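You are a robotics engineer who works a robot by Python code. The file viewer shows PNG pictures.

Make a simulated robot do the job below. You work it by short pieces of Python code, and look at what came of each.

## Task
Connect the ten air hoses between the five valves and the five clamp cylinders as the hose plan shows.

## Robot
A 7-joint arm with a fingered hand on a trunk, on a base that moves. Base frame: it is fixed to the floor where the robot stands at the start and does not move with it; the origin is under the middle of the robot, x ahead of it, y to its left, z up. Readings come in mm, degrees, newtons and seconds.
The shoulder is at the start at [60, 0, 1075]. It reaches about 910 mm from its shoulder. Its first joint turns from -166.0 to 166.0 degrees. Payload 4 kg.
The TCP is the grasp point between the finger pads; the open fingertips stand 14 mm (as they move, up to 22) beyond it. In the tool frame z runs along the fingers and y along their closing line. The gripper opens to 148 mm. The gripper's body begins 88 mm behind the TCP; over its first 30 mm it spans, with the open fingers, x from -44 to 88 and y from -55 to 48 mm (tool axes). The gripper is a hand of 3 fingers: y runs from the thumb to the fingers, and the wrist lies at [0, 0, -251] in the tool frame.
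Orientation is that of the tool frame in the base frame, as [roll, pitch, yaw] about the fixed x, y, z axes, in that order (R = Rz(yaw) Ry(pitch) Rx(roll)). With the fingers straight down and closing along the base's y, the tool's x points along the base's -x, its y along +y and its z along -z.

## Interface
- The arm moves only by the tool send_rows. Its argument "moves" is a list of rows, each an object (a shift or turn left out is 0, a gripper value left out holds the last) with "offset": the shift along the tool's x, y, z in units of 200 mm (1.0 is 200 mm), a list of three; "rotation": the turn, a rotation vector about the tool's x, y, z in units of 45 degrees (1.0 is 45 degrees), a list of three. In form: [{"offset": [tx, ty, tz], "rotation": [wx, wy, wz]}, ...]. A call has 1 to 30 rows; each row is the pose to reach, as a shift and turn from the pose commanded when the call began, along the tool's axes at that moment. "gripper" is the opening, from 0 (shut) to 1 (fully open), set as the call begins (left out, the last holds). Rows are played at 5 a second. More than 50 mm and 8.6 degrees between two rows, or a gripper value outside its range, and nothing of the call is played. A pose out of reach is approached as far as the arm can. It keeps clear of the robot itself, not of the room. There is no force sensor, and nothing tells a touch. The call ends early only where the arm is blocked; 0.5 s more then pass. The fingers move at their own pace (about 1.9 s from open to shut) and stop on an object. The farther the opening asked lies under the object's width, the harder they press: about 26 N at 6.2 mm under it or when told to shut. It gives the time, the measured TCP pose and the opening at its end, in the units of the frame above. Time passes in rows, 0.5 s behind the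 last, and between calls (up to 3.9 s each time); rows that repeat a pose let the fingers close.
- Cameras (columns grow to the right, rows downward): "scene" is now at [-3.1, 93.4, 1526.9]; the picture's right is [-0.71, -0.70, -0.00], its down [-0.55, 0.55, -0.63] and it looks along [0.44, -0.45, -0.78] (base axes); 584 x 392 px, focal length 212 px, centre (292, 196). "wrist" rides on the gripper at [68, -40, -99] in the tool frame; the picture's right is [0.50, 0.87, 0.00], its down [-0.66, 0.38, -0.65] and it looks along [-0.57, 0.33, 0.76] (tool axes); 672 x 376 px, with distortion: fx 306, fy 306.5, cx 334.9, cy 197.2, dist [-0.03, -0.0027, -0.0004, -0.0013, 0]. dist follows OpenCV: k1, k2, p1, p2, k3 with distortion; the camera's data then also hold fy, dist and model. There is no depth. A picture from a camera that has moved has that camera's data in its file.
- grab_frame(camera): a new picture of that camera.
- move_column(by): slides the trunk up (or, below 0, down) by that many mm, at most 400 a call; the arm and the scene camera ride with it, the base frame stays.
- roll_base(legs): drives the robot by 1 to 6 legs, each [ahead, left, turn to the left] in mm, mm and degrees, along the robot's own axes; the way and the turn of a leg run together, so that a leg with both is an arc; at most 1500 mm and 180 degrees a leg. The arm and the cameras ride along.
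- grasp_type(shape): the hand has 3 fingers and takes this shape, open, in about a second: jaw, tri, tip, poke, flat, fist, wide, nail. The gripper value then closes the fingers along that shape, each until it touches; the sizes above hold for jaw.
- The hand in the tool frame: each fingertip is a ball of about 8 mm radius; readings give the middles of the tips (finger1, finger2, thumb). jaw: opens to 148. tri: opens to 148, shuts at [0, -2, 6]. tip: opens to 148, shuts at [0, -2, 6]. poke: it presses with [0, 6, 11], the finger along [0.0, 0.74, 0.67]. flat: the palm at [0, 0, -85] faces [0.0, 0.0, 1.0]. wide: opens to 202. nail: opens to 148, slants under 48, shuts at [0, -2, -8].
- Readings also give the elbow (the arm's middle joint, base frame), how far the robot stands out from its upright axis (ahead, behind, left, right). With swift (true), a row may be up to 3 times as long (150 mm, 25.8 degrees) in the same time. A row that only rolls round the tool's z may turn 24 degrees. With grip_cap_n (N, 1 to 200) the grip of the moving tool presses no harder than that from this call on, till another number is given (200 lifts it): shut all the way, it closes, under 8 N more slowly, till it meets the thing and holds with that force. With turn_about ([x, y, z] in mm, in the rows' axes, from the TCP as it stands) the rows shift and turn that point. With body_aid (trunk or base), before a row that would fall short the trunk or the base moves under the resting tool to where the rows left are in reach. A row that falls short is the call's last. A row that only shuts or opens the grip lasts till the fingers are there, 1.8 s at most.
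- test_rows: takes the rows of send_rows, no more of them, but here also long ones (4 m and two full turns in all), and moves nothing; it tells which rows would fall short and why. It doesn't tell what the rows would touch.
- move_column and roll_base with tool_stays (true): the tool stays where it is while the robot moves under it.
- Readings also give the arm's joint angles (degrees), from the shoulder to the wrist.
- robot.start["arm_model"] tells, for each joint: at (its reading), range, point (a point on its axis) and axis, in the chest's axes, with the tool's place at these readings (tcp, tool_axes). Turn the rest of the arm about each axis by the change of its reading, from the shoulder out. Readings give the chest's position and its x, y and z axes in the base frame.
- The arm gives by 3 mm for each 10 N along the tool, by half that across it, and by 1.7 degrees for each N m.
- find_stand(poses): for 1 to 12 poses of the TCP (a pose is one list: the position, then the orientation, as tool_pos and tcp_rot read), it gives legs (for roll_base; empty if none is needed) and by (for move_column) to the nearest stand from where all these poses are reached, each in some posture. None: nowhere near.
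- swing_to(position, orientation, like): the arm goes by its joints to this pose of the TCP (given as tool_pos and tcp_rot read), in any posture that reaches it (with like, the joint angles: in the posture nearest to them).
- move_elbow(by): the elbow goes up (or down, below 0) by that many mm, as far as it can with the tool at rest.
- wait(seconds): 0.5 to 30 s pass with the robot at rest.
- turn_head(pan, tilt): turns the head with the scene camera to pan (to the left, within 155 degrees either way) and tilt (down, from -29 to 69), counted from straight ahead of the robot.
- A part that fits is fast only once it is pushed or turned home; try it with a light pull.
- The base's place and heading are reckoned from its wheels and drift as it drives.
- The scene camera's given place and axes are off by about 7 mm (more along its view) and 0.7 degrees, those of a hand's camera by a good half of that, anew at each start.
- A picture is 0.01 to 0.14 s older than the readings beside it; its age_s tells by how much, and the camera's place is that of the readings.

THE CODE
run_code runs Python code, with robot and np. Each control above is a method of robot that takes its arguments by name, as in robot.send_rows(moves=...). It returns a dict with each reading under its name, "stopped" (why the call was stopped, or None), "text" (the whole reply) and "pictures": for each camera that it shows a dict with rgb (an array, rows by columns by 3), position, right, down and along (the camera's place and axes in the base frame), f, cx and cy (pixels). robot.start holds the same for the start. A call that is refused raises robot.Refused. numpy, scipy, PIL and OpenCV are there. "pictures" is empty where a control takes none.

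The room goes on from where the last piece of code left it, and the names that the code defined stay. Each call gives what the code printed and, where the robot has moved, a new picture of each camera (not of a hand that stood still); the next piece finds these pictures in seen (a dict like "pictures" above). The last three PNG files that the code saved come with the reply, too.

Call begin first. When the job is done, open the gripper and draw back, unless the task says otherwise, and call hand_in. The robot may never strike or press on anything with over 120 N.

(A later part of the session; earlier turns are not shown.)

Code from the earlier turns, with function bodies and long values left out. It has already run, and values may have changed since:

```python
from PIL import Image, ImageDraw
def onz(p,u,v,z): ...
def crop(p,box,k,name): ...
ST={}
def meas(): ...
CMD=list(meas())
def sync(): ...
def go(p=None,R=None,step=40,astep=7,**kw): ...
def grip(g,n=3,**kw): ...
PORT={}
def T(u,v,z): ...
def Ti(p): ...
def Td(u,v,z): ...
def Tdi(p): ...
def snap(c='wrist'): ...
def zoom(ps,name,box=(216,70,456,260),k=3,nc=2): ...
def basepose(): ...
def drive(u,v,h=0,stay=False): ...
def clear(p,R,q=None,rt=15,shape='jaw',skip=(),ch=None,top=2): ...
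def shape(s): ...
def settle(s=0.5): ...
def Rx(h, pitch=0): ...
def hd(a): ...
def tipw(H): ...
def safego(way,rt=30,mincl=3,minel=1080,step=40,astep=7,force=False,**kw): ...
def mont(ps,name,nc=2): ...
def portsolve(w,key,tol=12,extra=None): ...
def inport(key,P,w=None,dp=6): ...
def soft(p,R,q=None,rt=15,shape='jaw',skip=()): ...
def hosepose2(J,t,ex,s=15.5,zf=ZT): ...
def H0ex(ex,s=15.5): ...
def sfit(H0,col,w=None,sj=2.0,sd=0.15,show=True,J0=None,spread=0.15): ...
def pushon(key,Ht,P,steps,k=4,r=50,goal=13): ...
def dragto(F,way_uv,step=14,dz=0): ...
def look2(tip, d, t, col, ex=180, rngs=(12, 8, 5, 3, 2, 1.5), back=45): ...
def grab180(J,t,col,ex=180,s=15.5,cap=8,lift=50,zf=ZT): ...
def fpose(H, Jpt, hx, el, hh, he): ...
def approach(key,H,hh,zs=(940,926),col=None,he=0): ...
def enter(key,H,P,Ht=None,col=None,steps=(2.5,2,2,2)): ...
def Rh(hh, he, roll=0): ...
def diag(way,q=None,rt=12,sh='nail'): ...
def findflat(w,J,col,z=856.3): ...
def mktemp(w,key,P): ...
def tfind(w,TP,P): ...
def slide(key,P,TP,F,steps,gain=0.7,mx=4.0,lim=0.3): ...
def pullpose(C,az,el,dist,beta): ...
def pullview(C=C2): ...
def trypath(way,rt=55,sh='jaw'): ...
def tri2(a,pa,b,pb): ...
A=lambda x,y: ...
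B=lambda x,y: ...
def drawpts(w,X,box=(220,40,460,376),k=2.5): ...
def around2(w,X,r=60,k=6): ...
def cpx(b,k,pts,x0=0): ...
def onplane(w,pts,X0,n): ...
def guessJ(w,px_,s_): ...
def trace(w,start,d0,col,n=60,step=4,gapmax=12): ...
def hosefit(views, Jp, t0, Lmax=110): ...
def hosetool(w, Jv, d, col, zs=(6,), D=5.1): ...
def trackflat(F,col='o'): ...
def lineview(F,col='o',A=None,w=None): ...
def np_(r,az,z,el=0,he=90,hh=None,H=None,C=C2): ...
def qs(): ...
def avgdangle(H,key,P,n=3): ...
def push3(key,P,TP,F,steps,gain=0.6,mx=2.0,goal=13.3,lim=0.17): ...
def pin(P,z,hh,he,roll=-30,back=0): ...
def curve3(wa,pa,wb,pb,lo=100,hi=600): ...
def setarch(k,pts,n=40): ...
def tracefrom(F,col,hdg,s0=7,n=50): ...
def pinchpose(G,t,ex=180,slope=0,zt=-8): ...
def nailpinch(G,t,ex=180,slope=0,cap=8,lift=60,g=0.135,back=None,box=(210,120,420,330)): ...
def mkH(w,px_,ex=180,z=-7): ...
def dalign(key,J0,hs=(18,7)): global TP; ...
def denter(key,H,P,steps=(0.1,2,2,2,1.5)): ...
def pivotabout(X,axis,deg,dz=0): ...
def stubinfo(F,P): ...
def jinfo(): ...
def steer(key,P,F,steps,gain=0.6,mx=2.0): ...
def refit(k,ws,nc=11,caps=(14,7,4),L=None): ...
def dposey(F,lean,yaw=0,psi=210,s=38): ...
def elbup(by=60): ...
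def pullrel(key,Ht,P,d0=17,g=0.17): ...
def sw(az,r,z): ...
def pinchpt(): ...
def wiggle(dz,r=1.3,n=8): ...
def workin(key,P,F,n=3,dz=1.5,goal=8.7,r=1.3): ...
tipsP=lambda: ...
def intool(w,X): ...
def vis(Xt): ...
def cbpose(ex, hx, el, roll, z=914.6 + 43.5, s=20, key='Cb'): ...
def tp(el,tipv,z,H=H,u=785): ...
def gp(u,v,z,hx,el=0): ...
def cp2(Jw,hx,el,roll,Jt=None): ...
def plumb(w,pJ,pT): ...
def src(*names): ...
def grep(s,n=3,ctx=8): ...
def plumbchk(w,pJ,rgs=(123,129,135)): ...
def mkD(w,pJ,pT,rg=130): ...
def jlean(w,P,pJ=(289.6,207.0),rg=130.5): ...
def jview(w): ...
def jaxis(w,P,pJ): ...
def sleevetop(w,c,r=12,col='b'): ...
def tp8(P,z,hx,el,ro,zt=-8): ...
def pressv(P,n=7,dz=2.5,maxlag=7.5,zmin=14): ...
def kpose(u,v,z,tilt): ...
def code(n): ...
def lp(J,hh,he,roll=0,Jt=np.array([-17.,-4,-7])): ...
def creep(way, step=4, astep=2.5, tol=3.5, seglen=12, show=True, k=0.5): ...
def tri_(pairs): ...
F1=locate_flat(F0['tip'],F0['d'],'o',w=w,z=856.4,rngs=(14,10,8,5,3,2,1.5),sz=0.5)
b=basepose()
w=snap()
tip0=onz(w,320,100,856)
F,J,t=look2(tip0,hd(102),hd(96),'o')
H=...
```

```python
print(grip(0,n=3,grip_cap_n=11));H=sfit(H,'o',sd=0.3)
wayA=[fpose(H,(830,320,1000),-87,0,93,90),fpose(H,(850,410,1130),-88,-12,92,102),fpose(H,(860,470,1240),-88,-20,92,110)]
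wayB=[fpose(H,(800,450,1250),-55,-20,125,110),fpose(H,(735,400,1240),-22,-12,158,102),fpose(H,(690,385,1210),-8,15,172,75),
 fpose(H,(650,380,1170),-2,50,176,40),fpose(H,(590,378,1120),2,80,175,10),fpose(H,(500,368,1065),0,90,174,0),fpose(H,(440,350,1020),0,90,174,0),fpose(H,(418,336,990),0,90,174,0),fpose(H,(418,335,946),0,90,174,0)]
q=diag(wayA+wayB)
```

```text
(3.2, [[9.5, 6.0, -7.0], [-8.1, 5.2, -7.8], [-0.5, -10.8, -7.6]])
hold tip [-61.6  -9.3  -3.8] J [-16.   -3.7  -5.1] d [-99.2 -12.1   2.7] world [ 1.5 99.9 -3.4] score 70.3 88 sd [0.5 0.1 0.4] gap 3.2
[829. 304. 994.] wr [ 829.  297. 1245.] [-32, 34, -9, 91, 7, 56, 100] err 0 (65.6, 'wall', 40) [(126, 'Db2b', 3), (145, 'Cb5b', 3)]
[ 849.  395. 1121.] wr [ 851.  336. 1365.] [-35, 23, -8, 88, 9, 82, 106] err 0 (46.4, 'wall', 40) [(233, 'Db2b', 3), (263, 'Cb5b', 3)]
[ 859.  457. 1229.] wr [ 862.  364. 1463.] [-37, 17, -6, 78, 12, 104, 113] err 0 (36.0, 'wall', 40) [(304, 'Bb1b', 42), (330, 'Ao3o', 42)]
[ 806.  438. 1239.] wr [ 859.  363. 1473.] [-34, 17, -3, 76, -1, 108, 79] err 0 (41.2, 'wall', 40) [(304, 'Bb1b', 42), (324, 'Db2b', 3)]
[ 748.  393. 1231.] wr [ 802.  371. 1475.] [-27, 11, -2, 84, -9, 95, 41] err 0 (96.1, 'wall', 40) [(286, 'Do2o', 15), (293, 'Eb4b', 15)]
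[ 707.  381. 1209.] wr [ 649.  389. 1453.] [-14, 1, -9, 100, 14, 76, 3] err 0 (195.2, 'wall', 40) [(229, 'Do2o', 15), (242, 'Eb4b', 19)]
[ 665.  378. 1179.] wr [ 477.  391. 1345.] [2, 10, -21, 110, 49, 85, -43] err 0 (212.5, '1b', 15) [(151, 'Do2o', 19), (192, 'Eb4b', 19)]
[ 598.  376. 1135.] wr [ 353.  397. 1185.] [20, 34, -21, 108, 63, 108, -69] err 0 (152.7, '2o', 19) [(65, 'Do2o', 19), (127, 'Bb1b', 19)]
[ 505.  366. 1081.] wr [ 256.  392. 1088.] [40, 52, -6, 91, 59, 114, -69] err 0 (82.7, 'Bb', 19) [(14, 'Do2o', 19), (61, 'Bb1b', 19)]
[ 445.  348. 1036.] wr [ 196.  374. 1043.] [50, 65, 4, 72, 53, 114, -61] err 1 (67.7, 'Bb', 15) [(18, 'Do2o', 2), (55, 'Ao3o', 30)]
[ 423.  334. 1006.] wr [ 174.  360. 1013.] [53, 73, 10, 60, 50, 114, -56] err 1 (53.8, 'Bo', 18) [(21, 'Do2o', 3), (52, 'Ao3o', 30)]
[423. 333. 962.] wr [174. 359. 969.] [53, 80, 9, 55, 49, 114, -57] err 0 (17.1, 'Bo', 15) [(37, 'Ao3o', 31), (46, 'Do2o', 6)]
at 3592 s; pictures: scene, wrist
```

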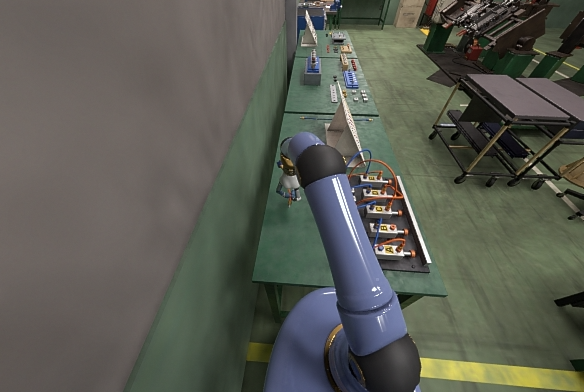

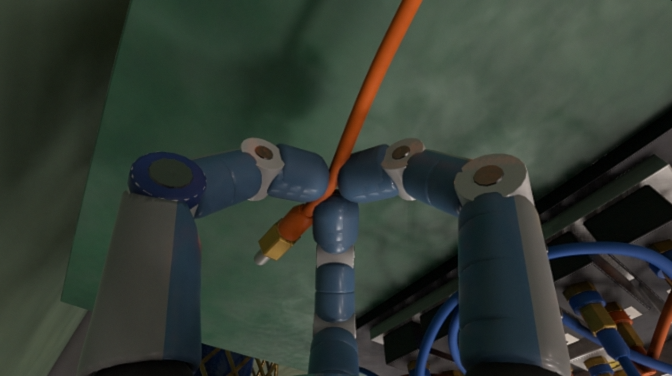

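```python
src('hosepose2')
c,R=hosepose2(J,t,180,s=17);go(c+[0,0,12],R,step=10);go(c+[0,0,0],R,step=4);print(Tdi(meas()[0]-CMD[0]),Ti(meas()[0]))
print(grip(0.15,n=3));go(c+[0,0,-3.5],R,step=2);w0=snap();print(Tdi(meas()[0]-CMD[0]),Ti(meas()[0]),ST['fingertips'])
print(grip(0.0,n=7,grip_cap_n=6));w1=snap();print(Tdi(meas()[0]-CMD[0]))
go(c+[0,0,20],R,step=6);go(c+[0,0,60],R,step=10);settle(1);w2=snap();H=sfit(H0ex(180,17),'o',w2,sd=0.3);zoom([w0,w1,w2],'a.png',(210,120,400,330),3,3)
```

```text
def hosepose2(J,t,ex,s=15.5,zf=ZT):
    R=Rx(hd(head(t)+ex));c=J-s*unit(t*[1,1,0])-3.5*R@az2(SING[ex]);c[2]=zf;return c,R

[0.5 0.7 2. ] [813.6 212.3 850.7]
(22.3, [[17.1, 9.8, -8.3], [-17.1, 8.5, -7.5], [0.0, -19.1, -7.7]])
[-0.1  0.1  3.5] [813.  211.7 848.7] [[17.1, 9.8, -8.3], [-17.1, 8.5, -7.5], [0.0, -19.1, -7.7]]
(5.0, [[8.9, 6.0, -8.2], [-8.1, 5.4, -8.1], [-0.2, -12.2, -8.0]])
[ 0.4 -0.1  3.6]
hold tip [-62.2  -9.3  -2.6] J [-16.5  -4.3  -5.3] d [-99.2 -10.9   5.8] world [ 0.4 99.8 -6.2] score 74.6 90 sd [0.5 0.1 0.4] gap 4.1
at 3601 s; pictures: scene, wrist, a.png
```

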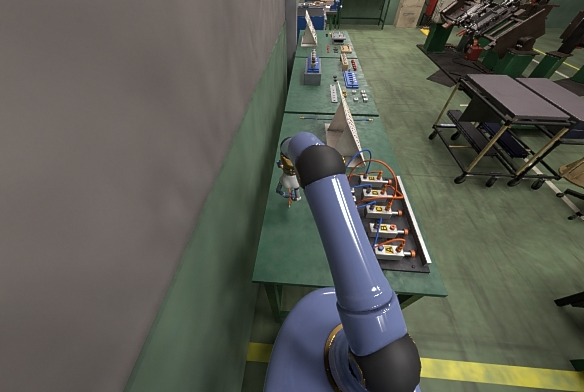

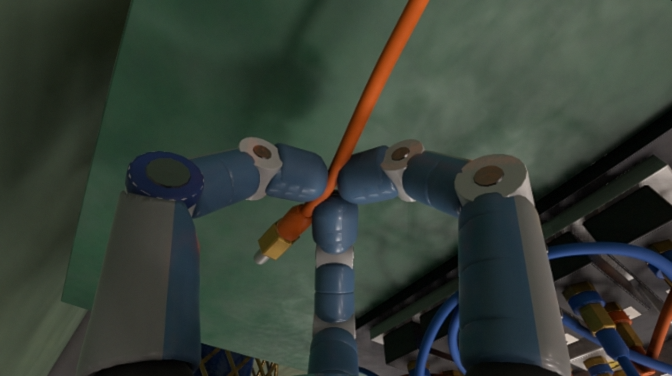

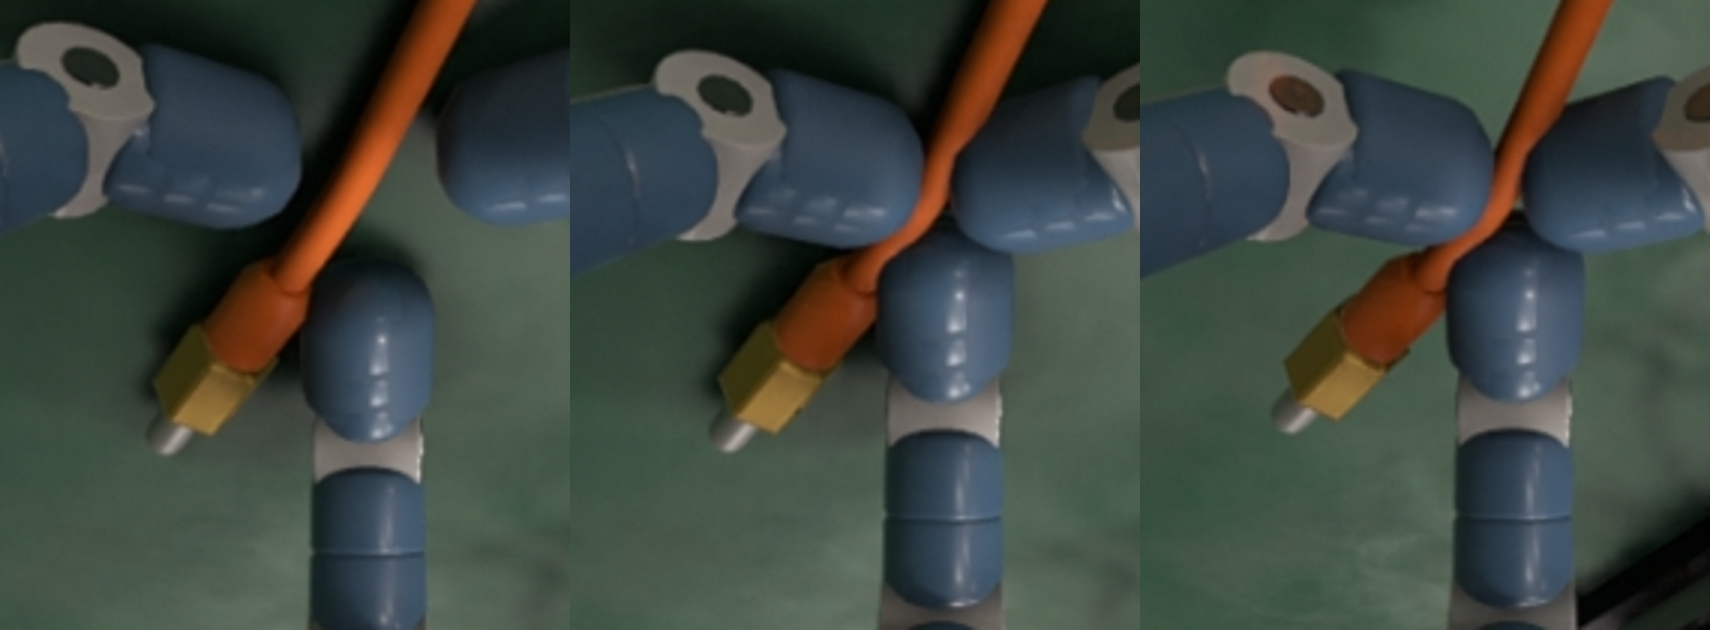

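```python
print(grip(0,n=3,grip_cap_n=12));H=sfit(H,'o',sd=0.3)
wayA=[fpose(H,(830,320,1000),-87,0,93,90),fpose(H,(845,410,1130),-88,-12,92,102),fpose(H,(855,475,1235),-88,-20,92,110)]
safego(wayA[:1],12,step=14,astep=4);print(ST['finger_gap'])
if ST['finger_gap']>3:
    safego(wayA[1:2],12,step=14,astep=4);print(ST['finger_gap']);w0=snap();s0=snap('scene');zoom([s0],'a.png',(160,60,420,330),3,1)
```

```text
(3.7, [[8.3, 5.4, -7.4], [-8.1, 5.4, -8.1], [0.3, -11.1, -7.6]])
hold tip [-61.7 -11.2  -2.6] J [-16.3  -4.2  -4.9] d [-98.7 -15.2   5. ] world [ 4.7 99.7 -5.5] score 71.6 89 sd [0.5 0.1 0.4] gap 3.7
err 0 marg 57(q6) q [-31, 35, -9, 90, 7, 58, 98] clear (63.3, 'wall', 40) at 5/6 soft - elb 1332
3.4
err 0 marg 31(q6) q [-34, 23, -8, 87, 9, 84, 104] clear (49.1, 'wall', 40) at 6/7 soft - elb 1407
3.4
at 3608 s; pictures: scene, wrist, a.png
```

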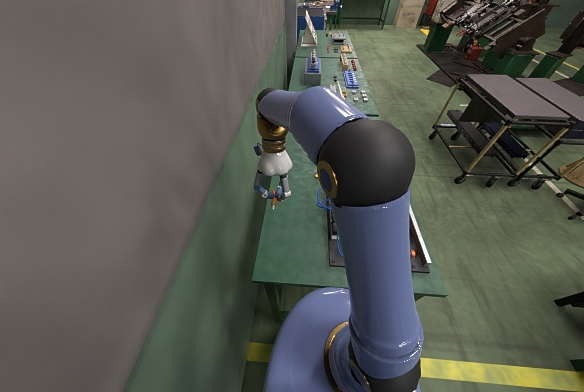

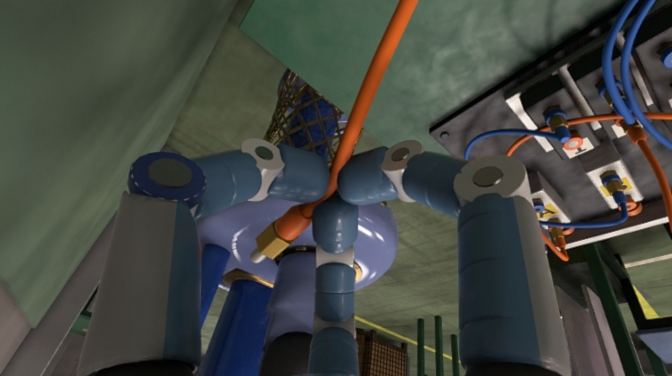

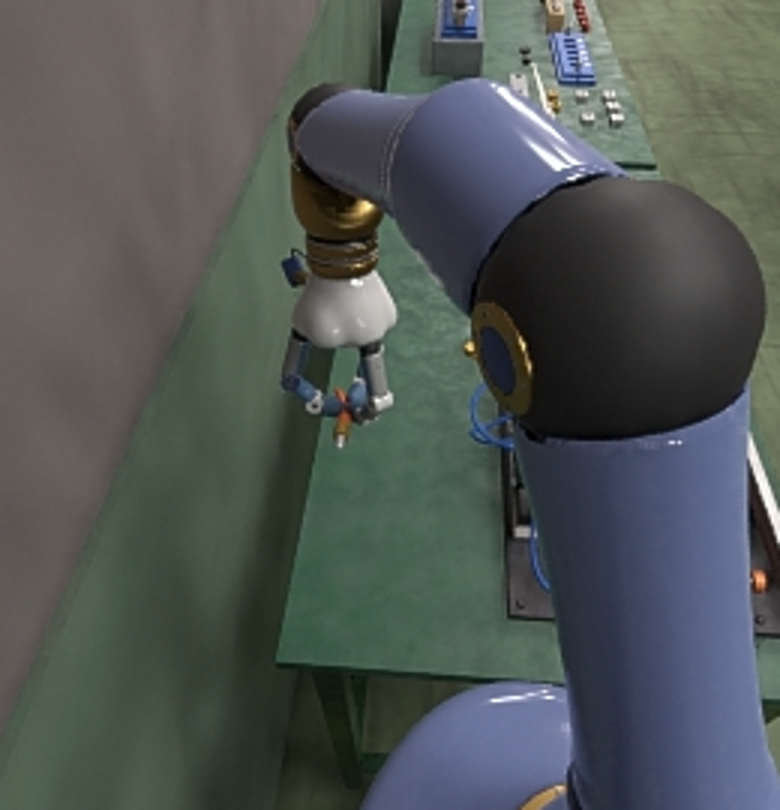

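```python
safego(wayA[2:],12,step=12,astep=4);settle(1);s1=snap('scene');print(ST['finger_gap']);w1=snap()
wayB=[fpose(H,(800,450,1245),-55,-22,125,112),fpose(H,(735,400,1230),-20,-15,160,105)]
if ST['finger_gap']>2.8:
    safego(wayB,12,step=12,astep=4);settle(1);s2=snap('scene');qs();zoom([s1,s2],'a.png',(160,60,420,330),2.6,2)
```

```text
err 0 marg 11(q6) q [-36, 17, -6, 80, 13, 104, 110] clear (38.7, 'wall', 40) at 4/5 soft - elb 1445
3.3
err 0 marg 5(q6) q [-28, 13, 0, 84, -12, 96, 39] clear (34.9, 'wall', 40) at 3/15 soft - elb 1450
[-28, 12, 0, 85, -12, 96, 39] gap 3.3
at 3616 s; pictures: scene, wrist, a.png
```

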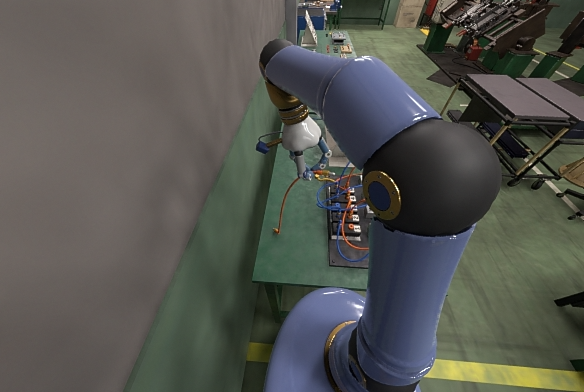

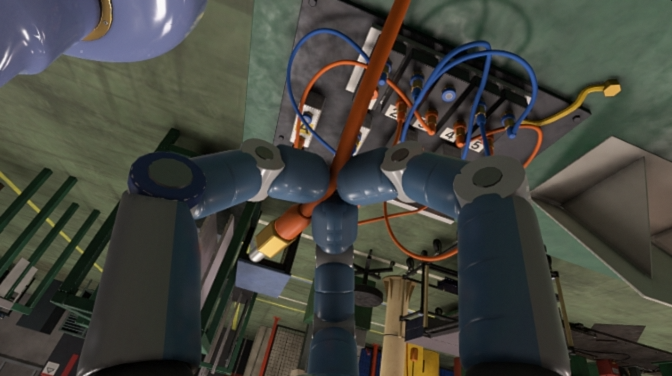

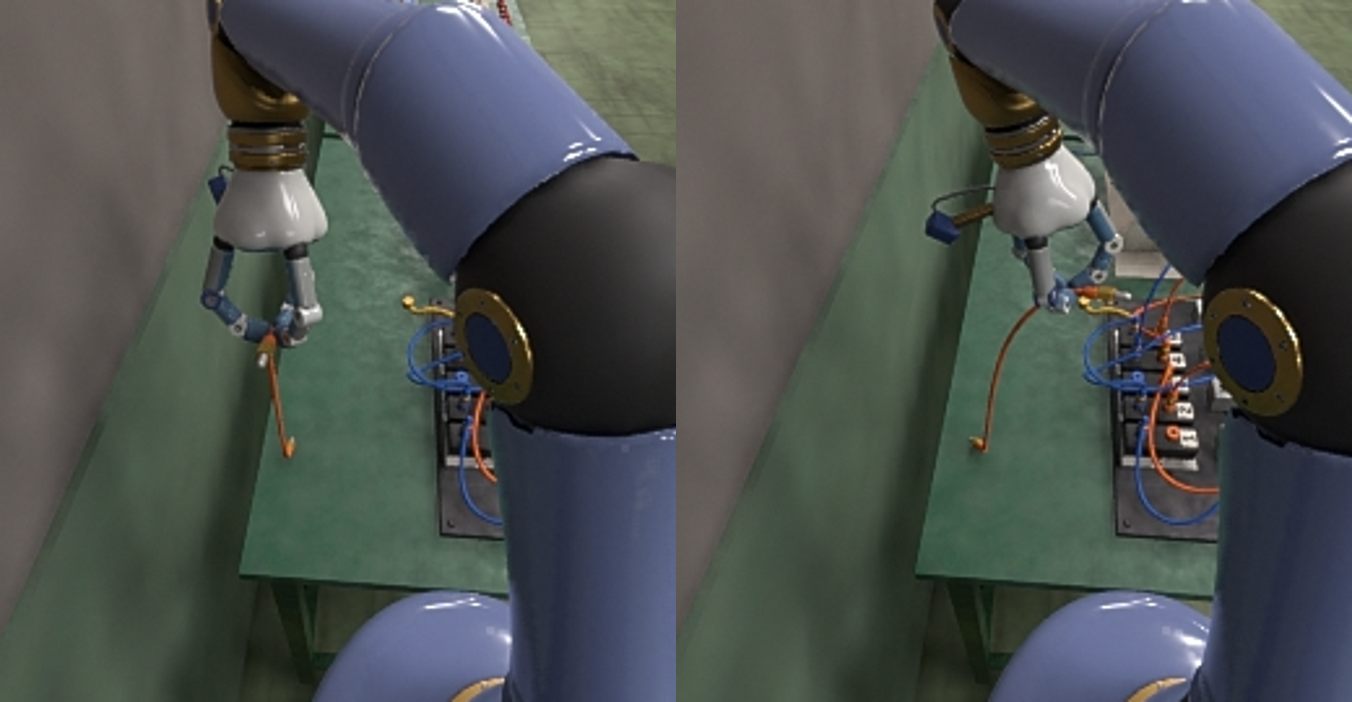

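```python
print(Ti(onz(s2,160+(983-676)/2.6,60+447/2.6,856)).round())
wayC=[fpose(H,(675,385,1205),-8,10,172,80),fpose(H,(625,382,1165),-2,45,174,45),fpose(H,(565,378,1115),2,78,170,12),fpose(H,(495,368,1065),0,90,168,0),fpose(H,(440,352,1020),0,90,168,0),fpose(H,(418,336,990),0,90,168,0),fpose(H,(418,335,946),0,90,168,0)]
q=diag(wayC)
safego(wayC[:3],12,step=12,astep=4);settle(1);s3=snap('scene');qs();zoom([s3],'a.png',(220,100,460,300),4,1)
```

```text
[868. 361. 855.]
[ 692.  381. 1202.] wr [ 661.  385. 1451.] [-13, 2, -7, 100, 7, 77, 4] err 0 (198.0, 'wall', 40) [(218, 'Do2o', 15), (237, 'Eb4b', 17)]
[ 641.  380. 1173.] wr [ 473.  398. 1359.] [4, 8, -20, 110, 43, 82, -43] err 0 (210.4, '1b', 15) [(142, 'Do2o', 19), (187, 'Co5o', 19)]
[ 574.  376. 1130.] wr [ 335.  418. 1193.] [23, 32, -21, 109, 63, 105, -72] err 0 (146.5, 'Bb', 19) [(54, 'Do2o', 19), (118, 'Bb1b', 19)]
[ 500.  365. 1081.] wr [ 255.  417. 1094.] [37, 50, -14, 96, 64, 114, -73] err 0 (86.7, 'Bb', 19) [(17, 'Do2o', 19), (67, 'Bb1b', 19)]
[ 445.  349. 1036.] wr [ 200.  401. 1049.] [45, 61, -7, 79, 61, 114, -69] err 0 (70.1, 'Bb', 15) [(21, 'Do2o', 2), (52, 'Ao3o', 30)]
[ 423.  333. 1006.] wr [ 178.  385. 1019.] [48, 69, -4, 68, 61, 114, -65] err 0 (51.1, 'Ao', 31) [(23, 'Do2o', 3), (47, 'Ao3o', 31)]
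[423. 332. 962.] wr [178. 384. 975.] [48, 75, -4, 64, 60, 113, -66] err 0 (18.7, 'Bo', 15) [(31, 'Ao3o', 31), (47, 'Do2o', 6)]
err 0 marg 10(q6) q [23, 32, -21, 109, 63, 105, -72] clear (107.3, 'wall', 40) at 0/21 soft - elb 1413
[24, 32, -21, 110, 63, 104, -72] gap 2.9
at 3623 s; pictures: scene, wrist, a.png
```

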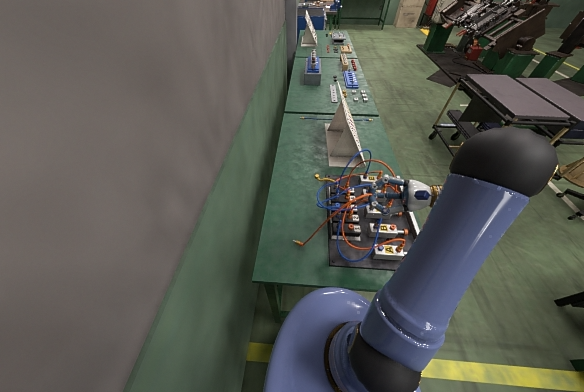

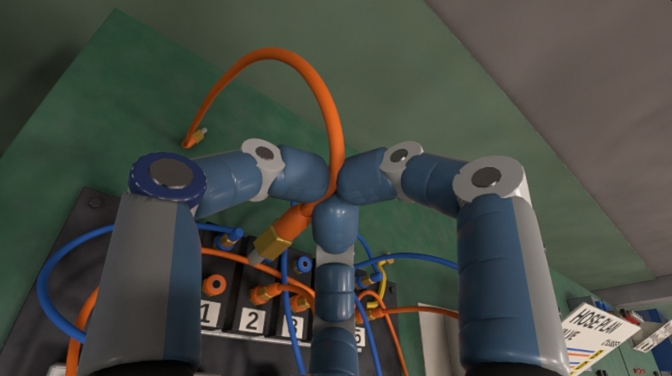

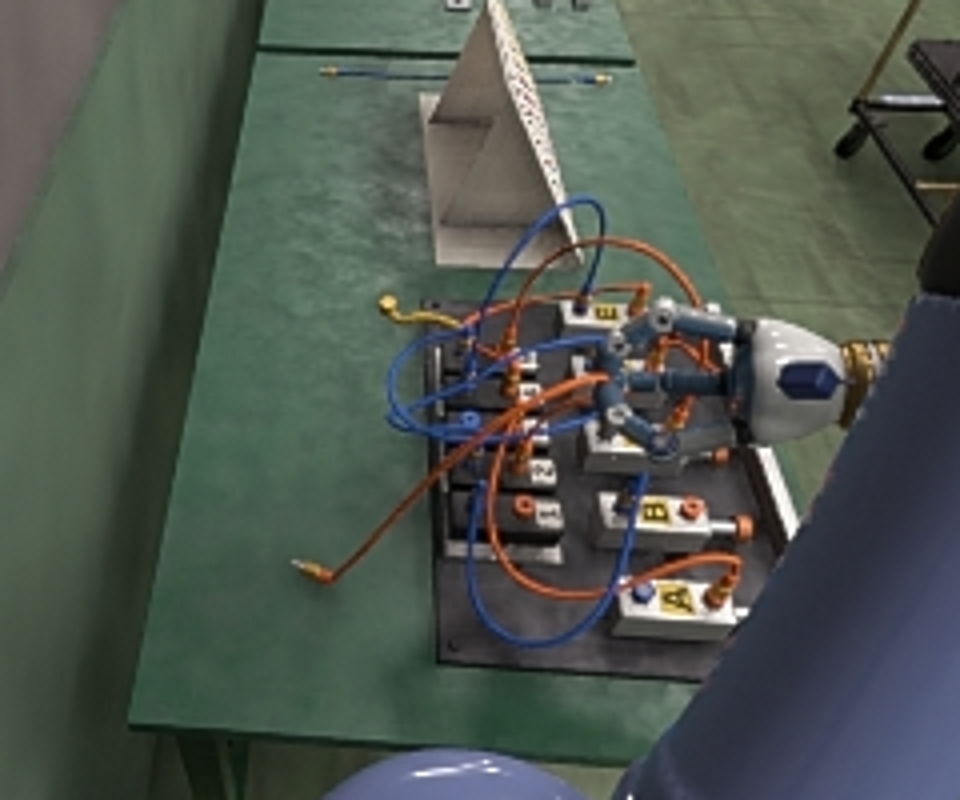

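```python
safego([fpose(H,(495,372,1062),8,80,168,10),fpose(H,(440,354,1015),8,84,168,6)],12,step=10,astep=3);print(ST['finger_gap']);qs()
if ST['finger_gap']>2.0:
    H=sfit(H,'o');safego([fpose(H,(418,336,988),0,90,168,0)],12,step=8,astep=3);settle(1);qs();H=sfit(H,'o');P=portsolve(H['w'],'Bo');print('tip-P',Tdi(tipw(H)[0]-P))
    Image.fromarray(H['img']).save('b.png');crop(snap('scene'),(250,150,450,300),5,'a.png')
```

```text
err 0 marg 1(q6) q [39, 59, -16, 82, 63, 114, -74] clear (68.1, 'Bb', 15) at 7/8 soft (18, 'Do2o', 19) elb 1287
2.9
[52, 58, 3, 82, 53, 104, -68] gap 2.9
hold tip [-60.9 -12.5  -6.7] J [-15.6  -4.8  -5.8] d [-98.6 -16.7  -2. ] world [-17.1   0.8 -98.5] score 68.4 84 sd [0.5 0.1 0.4] gap 2.9
err 0 marg 2(q6) q [53, 72, 5, 67, 57, 113, -62] clear (46.5, 'Ao', 31) at 1/2 soft (19, 'Do2o', 3) elb 1216
[59, 73, 17, 66, 49, 108, -58] gap 2.9
hold tip [-60.6 -12.7  -7.8] J [-15.4  -4.8  -5.8] d [-98.4 -17.2  -4.5] world [  -2.2    0.8 -100. ] score 87.3 106 sd [0.5 0.1 0.4] gap 2.9
solve n 1 True d [-0.5 -1.6  0. ] rot [0. 0. 0.] rms 0.0
tip-P [-4.   2.7 29.6]
at 3630 s; pictures: scene, wrist, b.png, a.png
```

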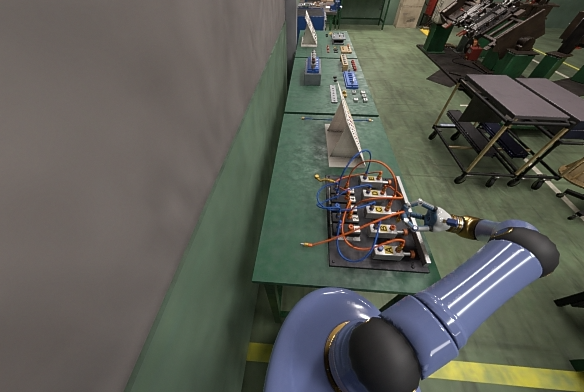

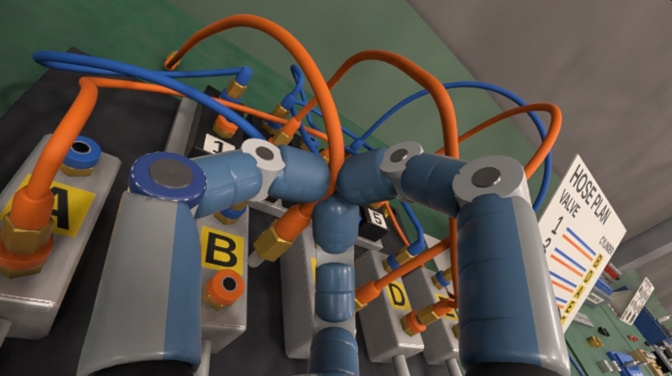

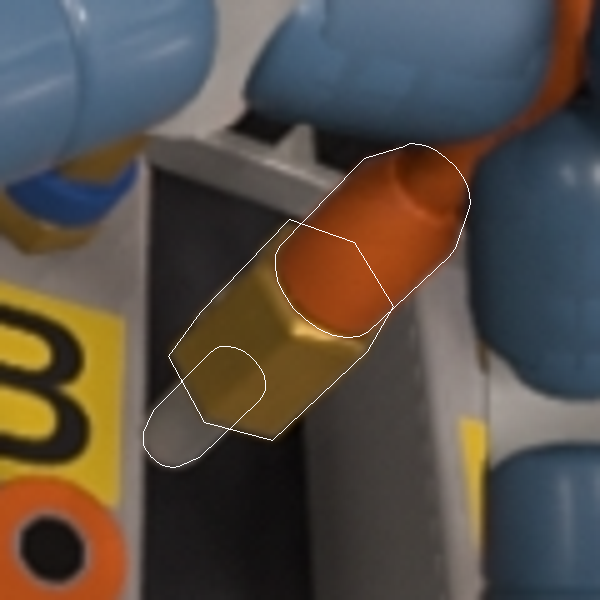

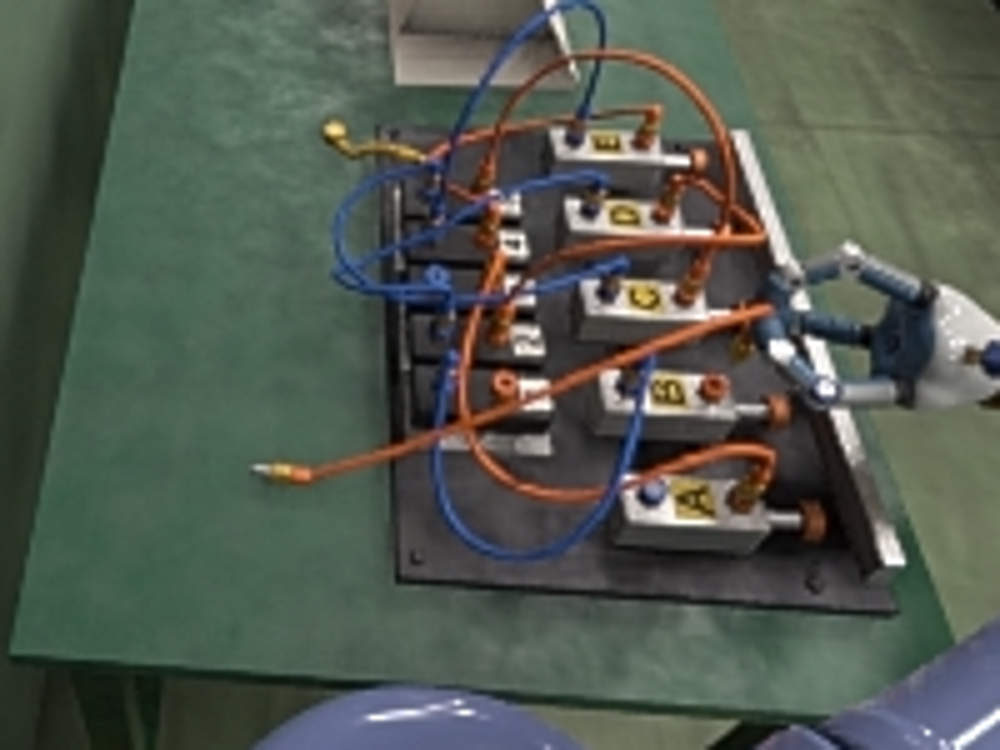

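```python
TP=mktemp(H['w'],'Bo',P)
H,P=approach('Bo',H,166);qs();print(clear(*meas(),None,12,'nail',top=3))
if ST['finger_gap']>2: Ht,P=enter('Bo',H,P)
```

```text
solve n 1 True d [-0.5 -1.6  0. ] rot [0. 0. 0.] rms 0.0
err 0 marg 9(q6) q [60, 74, 17, 67, 50, 106, -59] clear (43.3, 'Ao', 31) at 0/1 soft (25, 'Do2o', 3) elb 1209
hold tip [-61.5 -12.7  -7.4] J [-16.3  -4.5  -4.9] d [-98.3 -17.7  -5.4] world [  -0.6    0.4 -100. ] score 88.8 105 sd [0.5 0.1 0.4] gap 2.9
solve n 1 True d [-0.8 -0.8 -0. ] rot [0. 0. 0.] rms 0.0
err 0 marg 8(q6) q [60, 76, 17, 66, 50, 107, -60] clear (32.7, 'Ao', 31) at 0/1 soft (34, 'Do2o', 3) elb 1196
hold tip [-61.6 -12.7  -7.3] J [-16.4  -4.4  -4.9] d [-98.2 -17.9  -5.4] world [   0.4   -0.2 -100. ] score 78.6 96 sd [0.4 0.1 0.4] gap 2.9
solve n 1 True d [-0.7 -0.1 -0. ] rot [0. 0. 0.] rms 0.0
tip-P [-2.2  0.6 13.5]
[61, 76, 19, 67, 48, 106, -60] gap 2.9
[(33.2, 'Ao', 31), (39.0, 'rail', 36), (40.3, 'Bo', 18)]
P-tip [-1.3  0.1 -5.4]
cmd 1.5 meas -1.0 lag [-0.2  1.6  2.5] gap 2.9
cmd 3.5 meas 1.3 lag [0.4 0.3 2.2] gap 2.9
cmd 5.5 meas 3.2 lag [-0.1  0.6  2.3] gap 2.9
cmd 7.5 meas 4.8 lag [0.7 0.8 2.7] gap 2.9
at 3640 s; pictures: scene, wrist, b.png, a.png
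```

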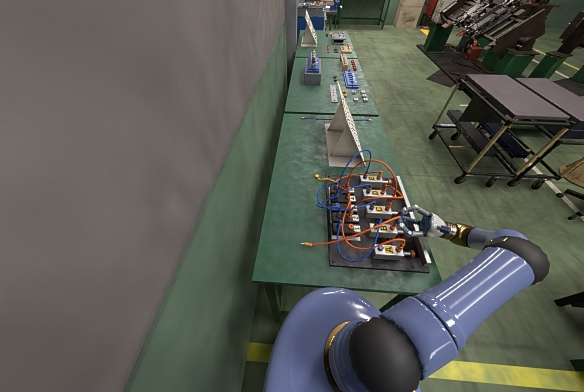

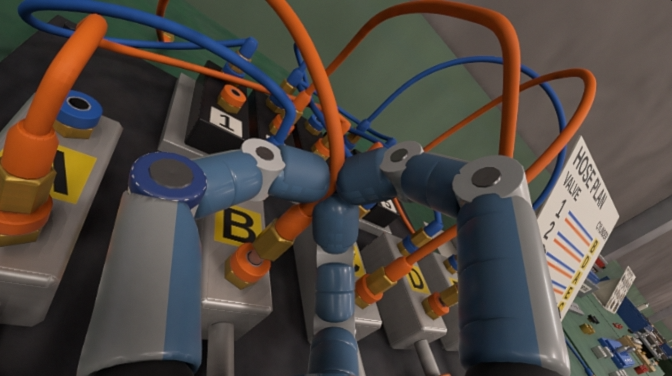

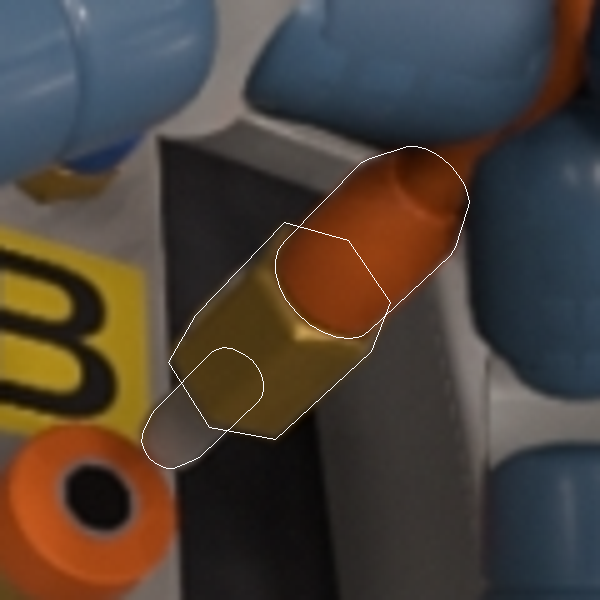

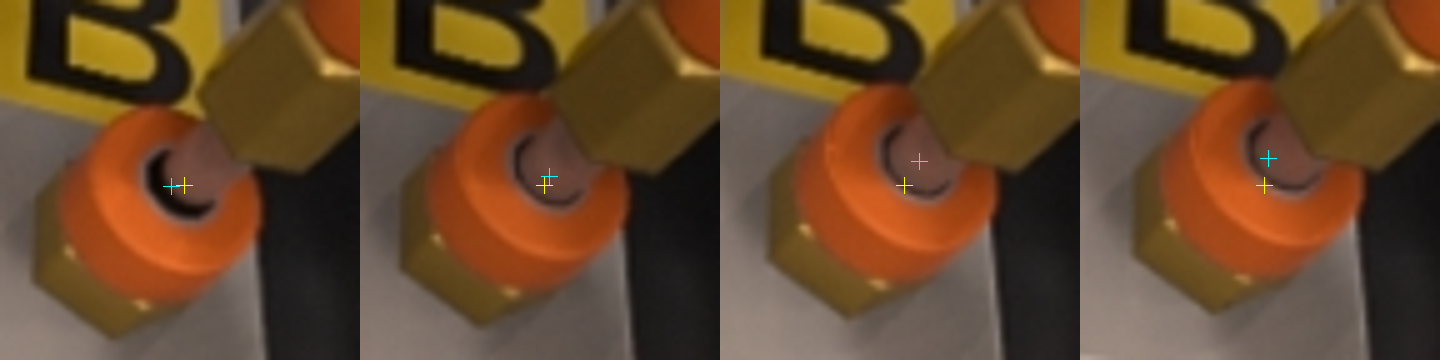

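```python
F=pushon('Bo',Ht,P,(2.5,2.5,2.0))
if F['depth']>7 and ST['finger_gap']>2: print(grip(0,n=2,grip_cap_n=17))
```

```text
cmd 10.0 meas 8.2 lag [-0.7  1.5  1.8] gap 2.8  depth 6.9 lean(top) [-0.2 -1.1] score 62.7 80
cmd 12.5 meas 8.3 lag [-0.8  0.3  4.2] gap 2.8  depth 7.7 lean(top) [ 0.2 -0.8] score 64.6 81
cmd 14.5 meas 10.5 lag [0.6 1.7 4. ] gap 2.8  depth 7.6 lean(top) [-0.3  0.2] score 63.5 81
(2.6, [[8.2, 5.8, -7.1], [-7.5, 5.9, -8.5], [-0.2, -10.5, -8.8]])
at 3643 s; pictures: scene, wrist, a.png
```

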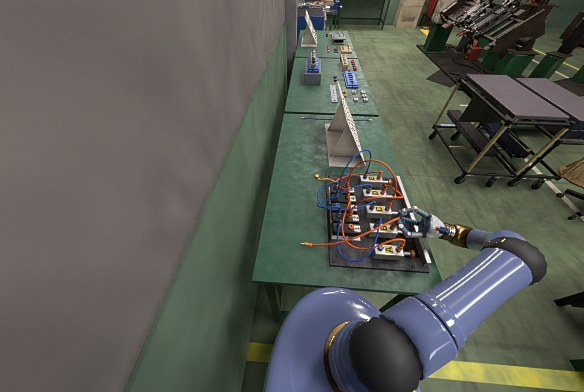

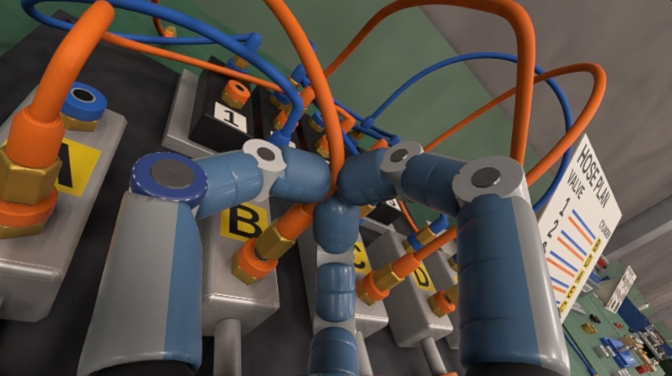

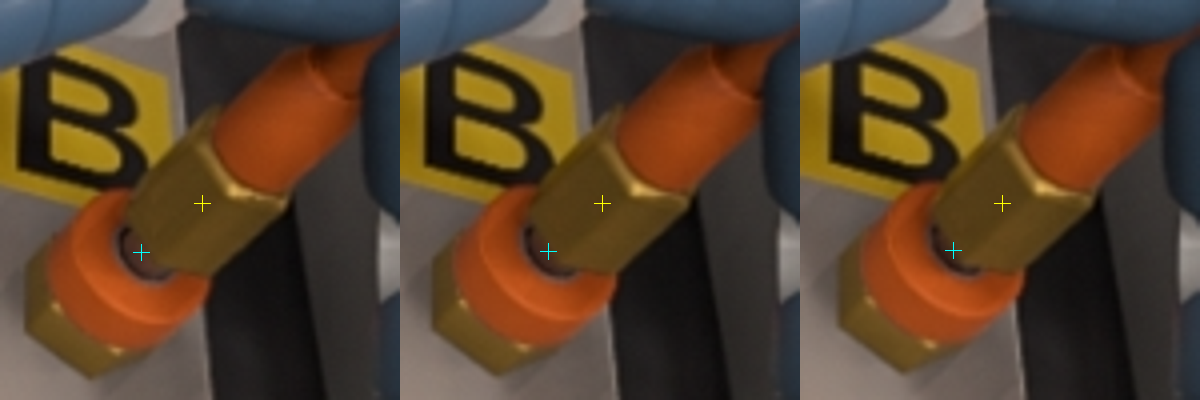

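```python
F=pushon('Bo',Ht,P,(2.5,2.5,2.0,2.0))
```

```text
cmd 17.0 meas 11.7 lag [-0.2  1.2  5.3] gap 2.3  depth 9.9 lean(top) [-0.8 -0. ] score 56.6 78
cmd 19.5 meas 14.8 lag [0.5 1.1 4.7] gap 2.3  depth 12.8 lean(top) [-0.8 -1.1] score 50.8 63
cmd 21.5 meas 16.8 lag [-0.4  0.8  4.7] gap 2.3  depth 12.1 lean(top) [-4.   3.4] score 50.3 61
cmd 23.5 meas 16.2 lag [1.  0.9 7.3] gap 2.3  depth 12.3 lean(top) [-2.4  2.9] score 46.3 59
at 3646 s; pictures: scene, wrist, a.png
```

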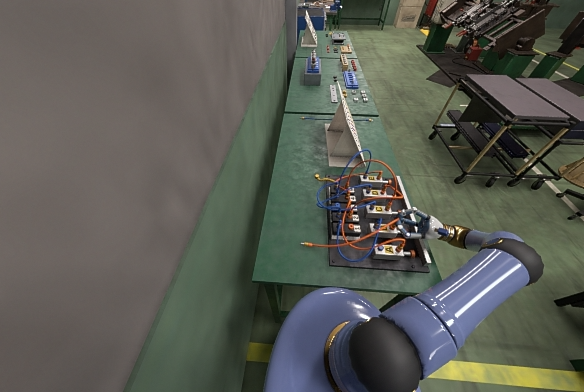

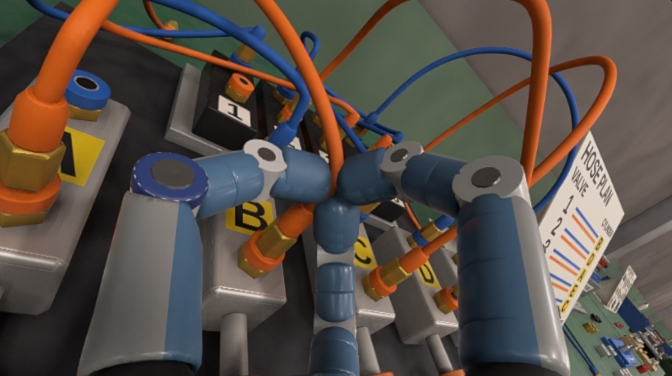

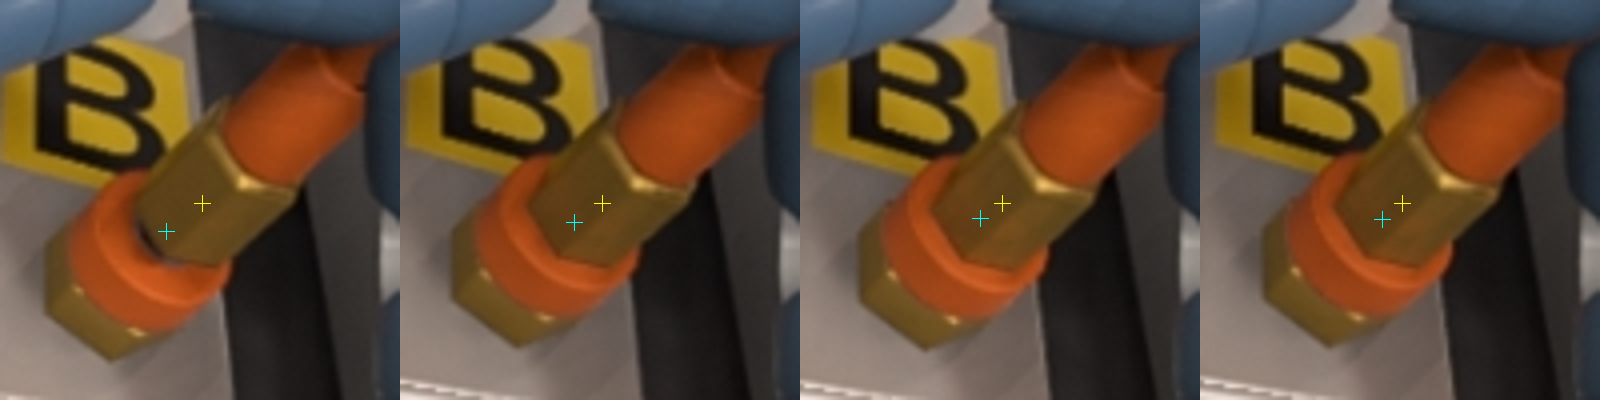

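```python
pullrel('Bo',Ht,P,d0=17.5)
c=CMD[0].copy();R=CMD[1].copy();z=R[:,2]
way=[(c-15*z+Td(0,-3,4),R),(c-40*z+Td(0,-5,12),R),(c-65*z+Td(0,-5,25),R)]
diag(way,rt=22);creep(way,step=6,seglen=18);settle();w=snap();F=inport('Bo',P,w,dp=13);Image.fromarray(F['img']).save('b.png');qs();vb=[w]
```

```text
pull cmd 17.5 meas 15.2 gap 2.3 depth 11.2 lean(top) [-2.5  2.1] score 50.5 60
pull cmd 12.5 meas 12.1 gap 2.3 depth 13.9 lean(top) [-3.6  3.4] score 50.4 59
pull cmd 16.5 meas 15.4 gap 2.3 depth 12.3 lean(top) [-3.6  2.7] score 51.1 60
[409. 332. 964.] wr [166. 393. 951.] [61, 81, 18, 59, 48, 108, -59] err 0 (8.9, 'Bo', 12) [(30, 'Ao3o', 31), (50, 'Do2o', 3)]
[385. 336. 971.] wr [142. 397. 958.] [61, 83, 18, 53, 48, 112, -56] err 0 (17.9, 'rail', 19) [(48, 'Ao3o', 29), (66, 'Do2o', 3)]
[361. 342. 983.] wr [117. 403. 969.] [64, 85, 23, 47, 44, 114, -50] err 3 (28.7, 'rail', 19) [(68, 'Ao3o', 27), (85, 'Do2o', 3)]
at [361. 342. 983.] ok True
Traceback (most recent call last):
  File "code639", line 4, in <module>
    diag(way,rt=22);creep(way,step=6,seglen=18);settle();w=snap();F=inport('Bo',P,w,dp=13);Image.fromarray(F['img']).save('b.png');qs();vb=[w]
                                                                    ~~~~~~^^^^^^^^^^^^^^^^
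  File "code162", line 8, in inport
    F=best;F['depth']=P[2]-F['tip'][2];F['img']=overlay(w,[F],k=4,pts=[P]);print('depth %.1f'%F['depth'],'lean(top)',-Tdi(F['d'])[:2]*57,'score',F['score'],F['n']);return F
                           ~^^^^^^^
TypeError: 'NoneType' object is not subscriptable
at 3655 s; pictures: scene, wrist, a.png, c.png
```

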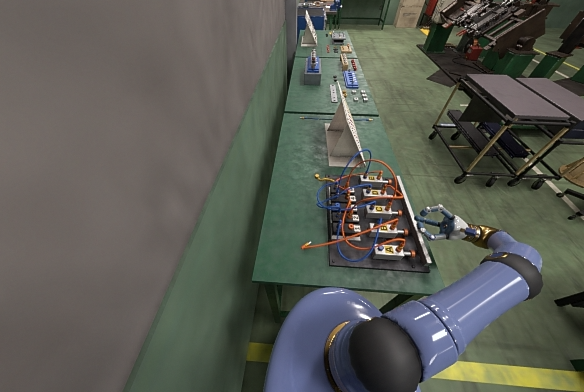

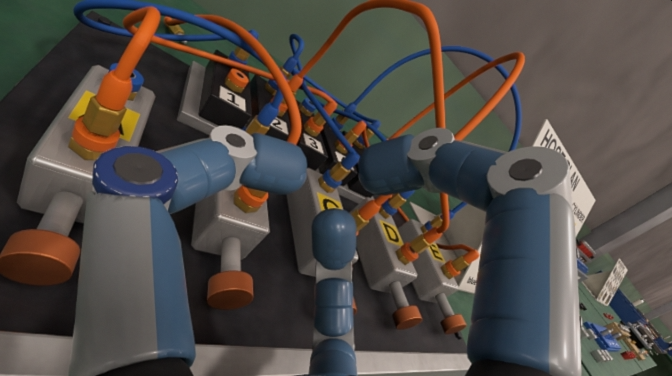

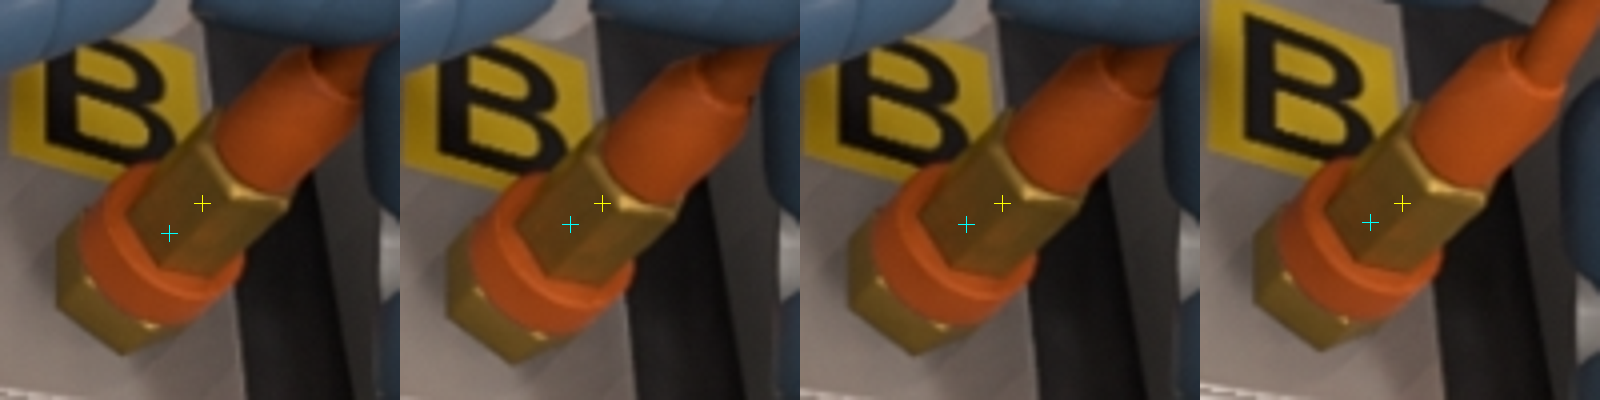

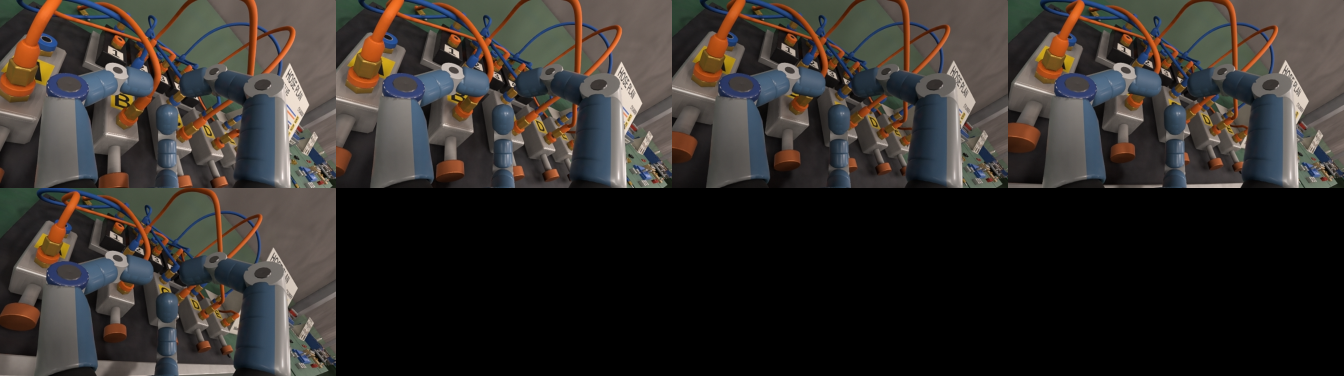

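```python
sync();setarch('Bot',[(419,335,944),(422,337,975),(460,350,1020),(550,378,1012),(650,405,945),(740,425,858)])
way=[(T(355,355,1070),Rh(170,20,0)),(T(430,360,1160),Rh(178,55,0)),(T(560,340,1170),Rx(hd(10),0)),(T(700,340,1130),Rx(hd(70),0)),(T(780,370,1060),Rx(hd(130),0)),(T(790,410,980),Rx(hd(185),0))]
safego(way,22,step=30,astep=7);settle();w=snap();qs()
```

```text
Bot len 436
err 0 marg 3(q6) q [19, 30, 56, 120, -34, 47, -128] clear (46.1, 'rail', 19) at 0/58 soft - elb 1170
[18, 30, 55, 120, -34, 48, -128] gap 26.1
at 3665 s; pictures: scene, wrist
```

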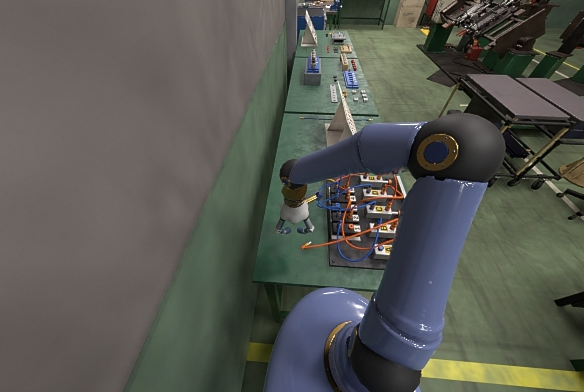

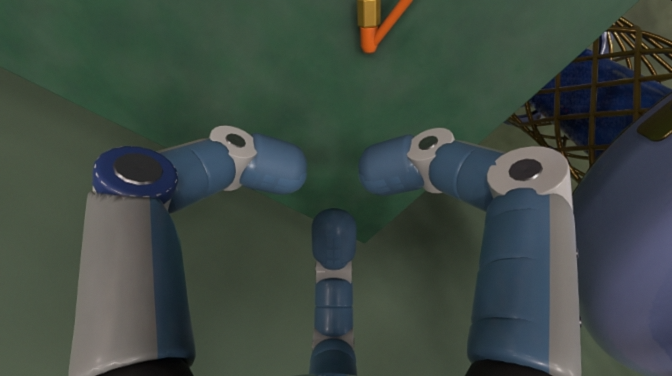

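```python
elbup(40);Jg=onz(w,368,48,854);print(Ti(Jg).round());Jt_=Ti(Jg);vw=[]
for d_,a in (((-15,5,975),185),((-10,40,965),160),((5,-15,945),205)):
    safego([(T(Jt_[0]+d_[0],Jt_[1]+d_[1],d_[2]),Rx(hd(a),0))],22,step=25,astep=7);settle();vw.append(snap())
Fs=[findflat(w_,Jg,'o') for w_ in vw]
mont(vw,'a.png',2);qs()
```

```text
[5, 23, 37, 120, -21, 43, -140] gap 26.1
elbow [ 621.  593. 1441.]
[757. 417. 853.]
err 0 marg 21(q4) q [13, 19, 38, 126, -19, 40, -147] clear (112.0, 'valves', 3) at 1/2 soft - elb 1449
err 0 marg 14(q4) q [7, 16, 34, 133, -15, 35, -122] clear (111.3, '1b', 31) at 4/5 soft - elb 1456
err 0 marg 15(q7) q [11, 28, 39, 122, -29, 39, -157] clear (87.4, '1b', 7) at 9/10 soft - elb 1429
pivot [754.6 418.2 854.6] d [-76.8 -64.1  -0.4] score 72.9
pivot [756.7 416.9 854.3] d [-77.5 -63.1   3.3] score 62.7
pivot [755.3 417.8 854.6] d [-76.5 -64.4  -0.4] score 84.5
[10, 28, 38, 122, -29, 39, -157] gap 26.1
at 3671 s; pictures: scene, wrist, a.png
```

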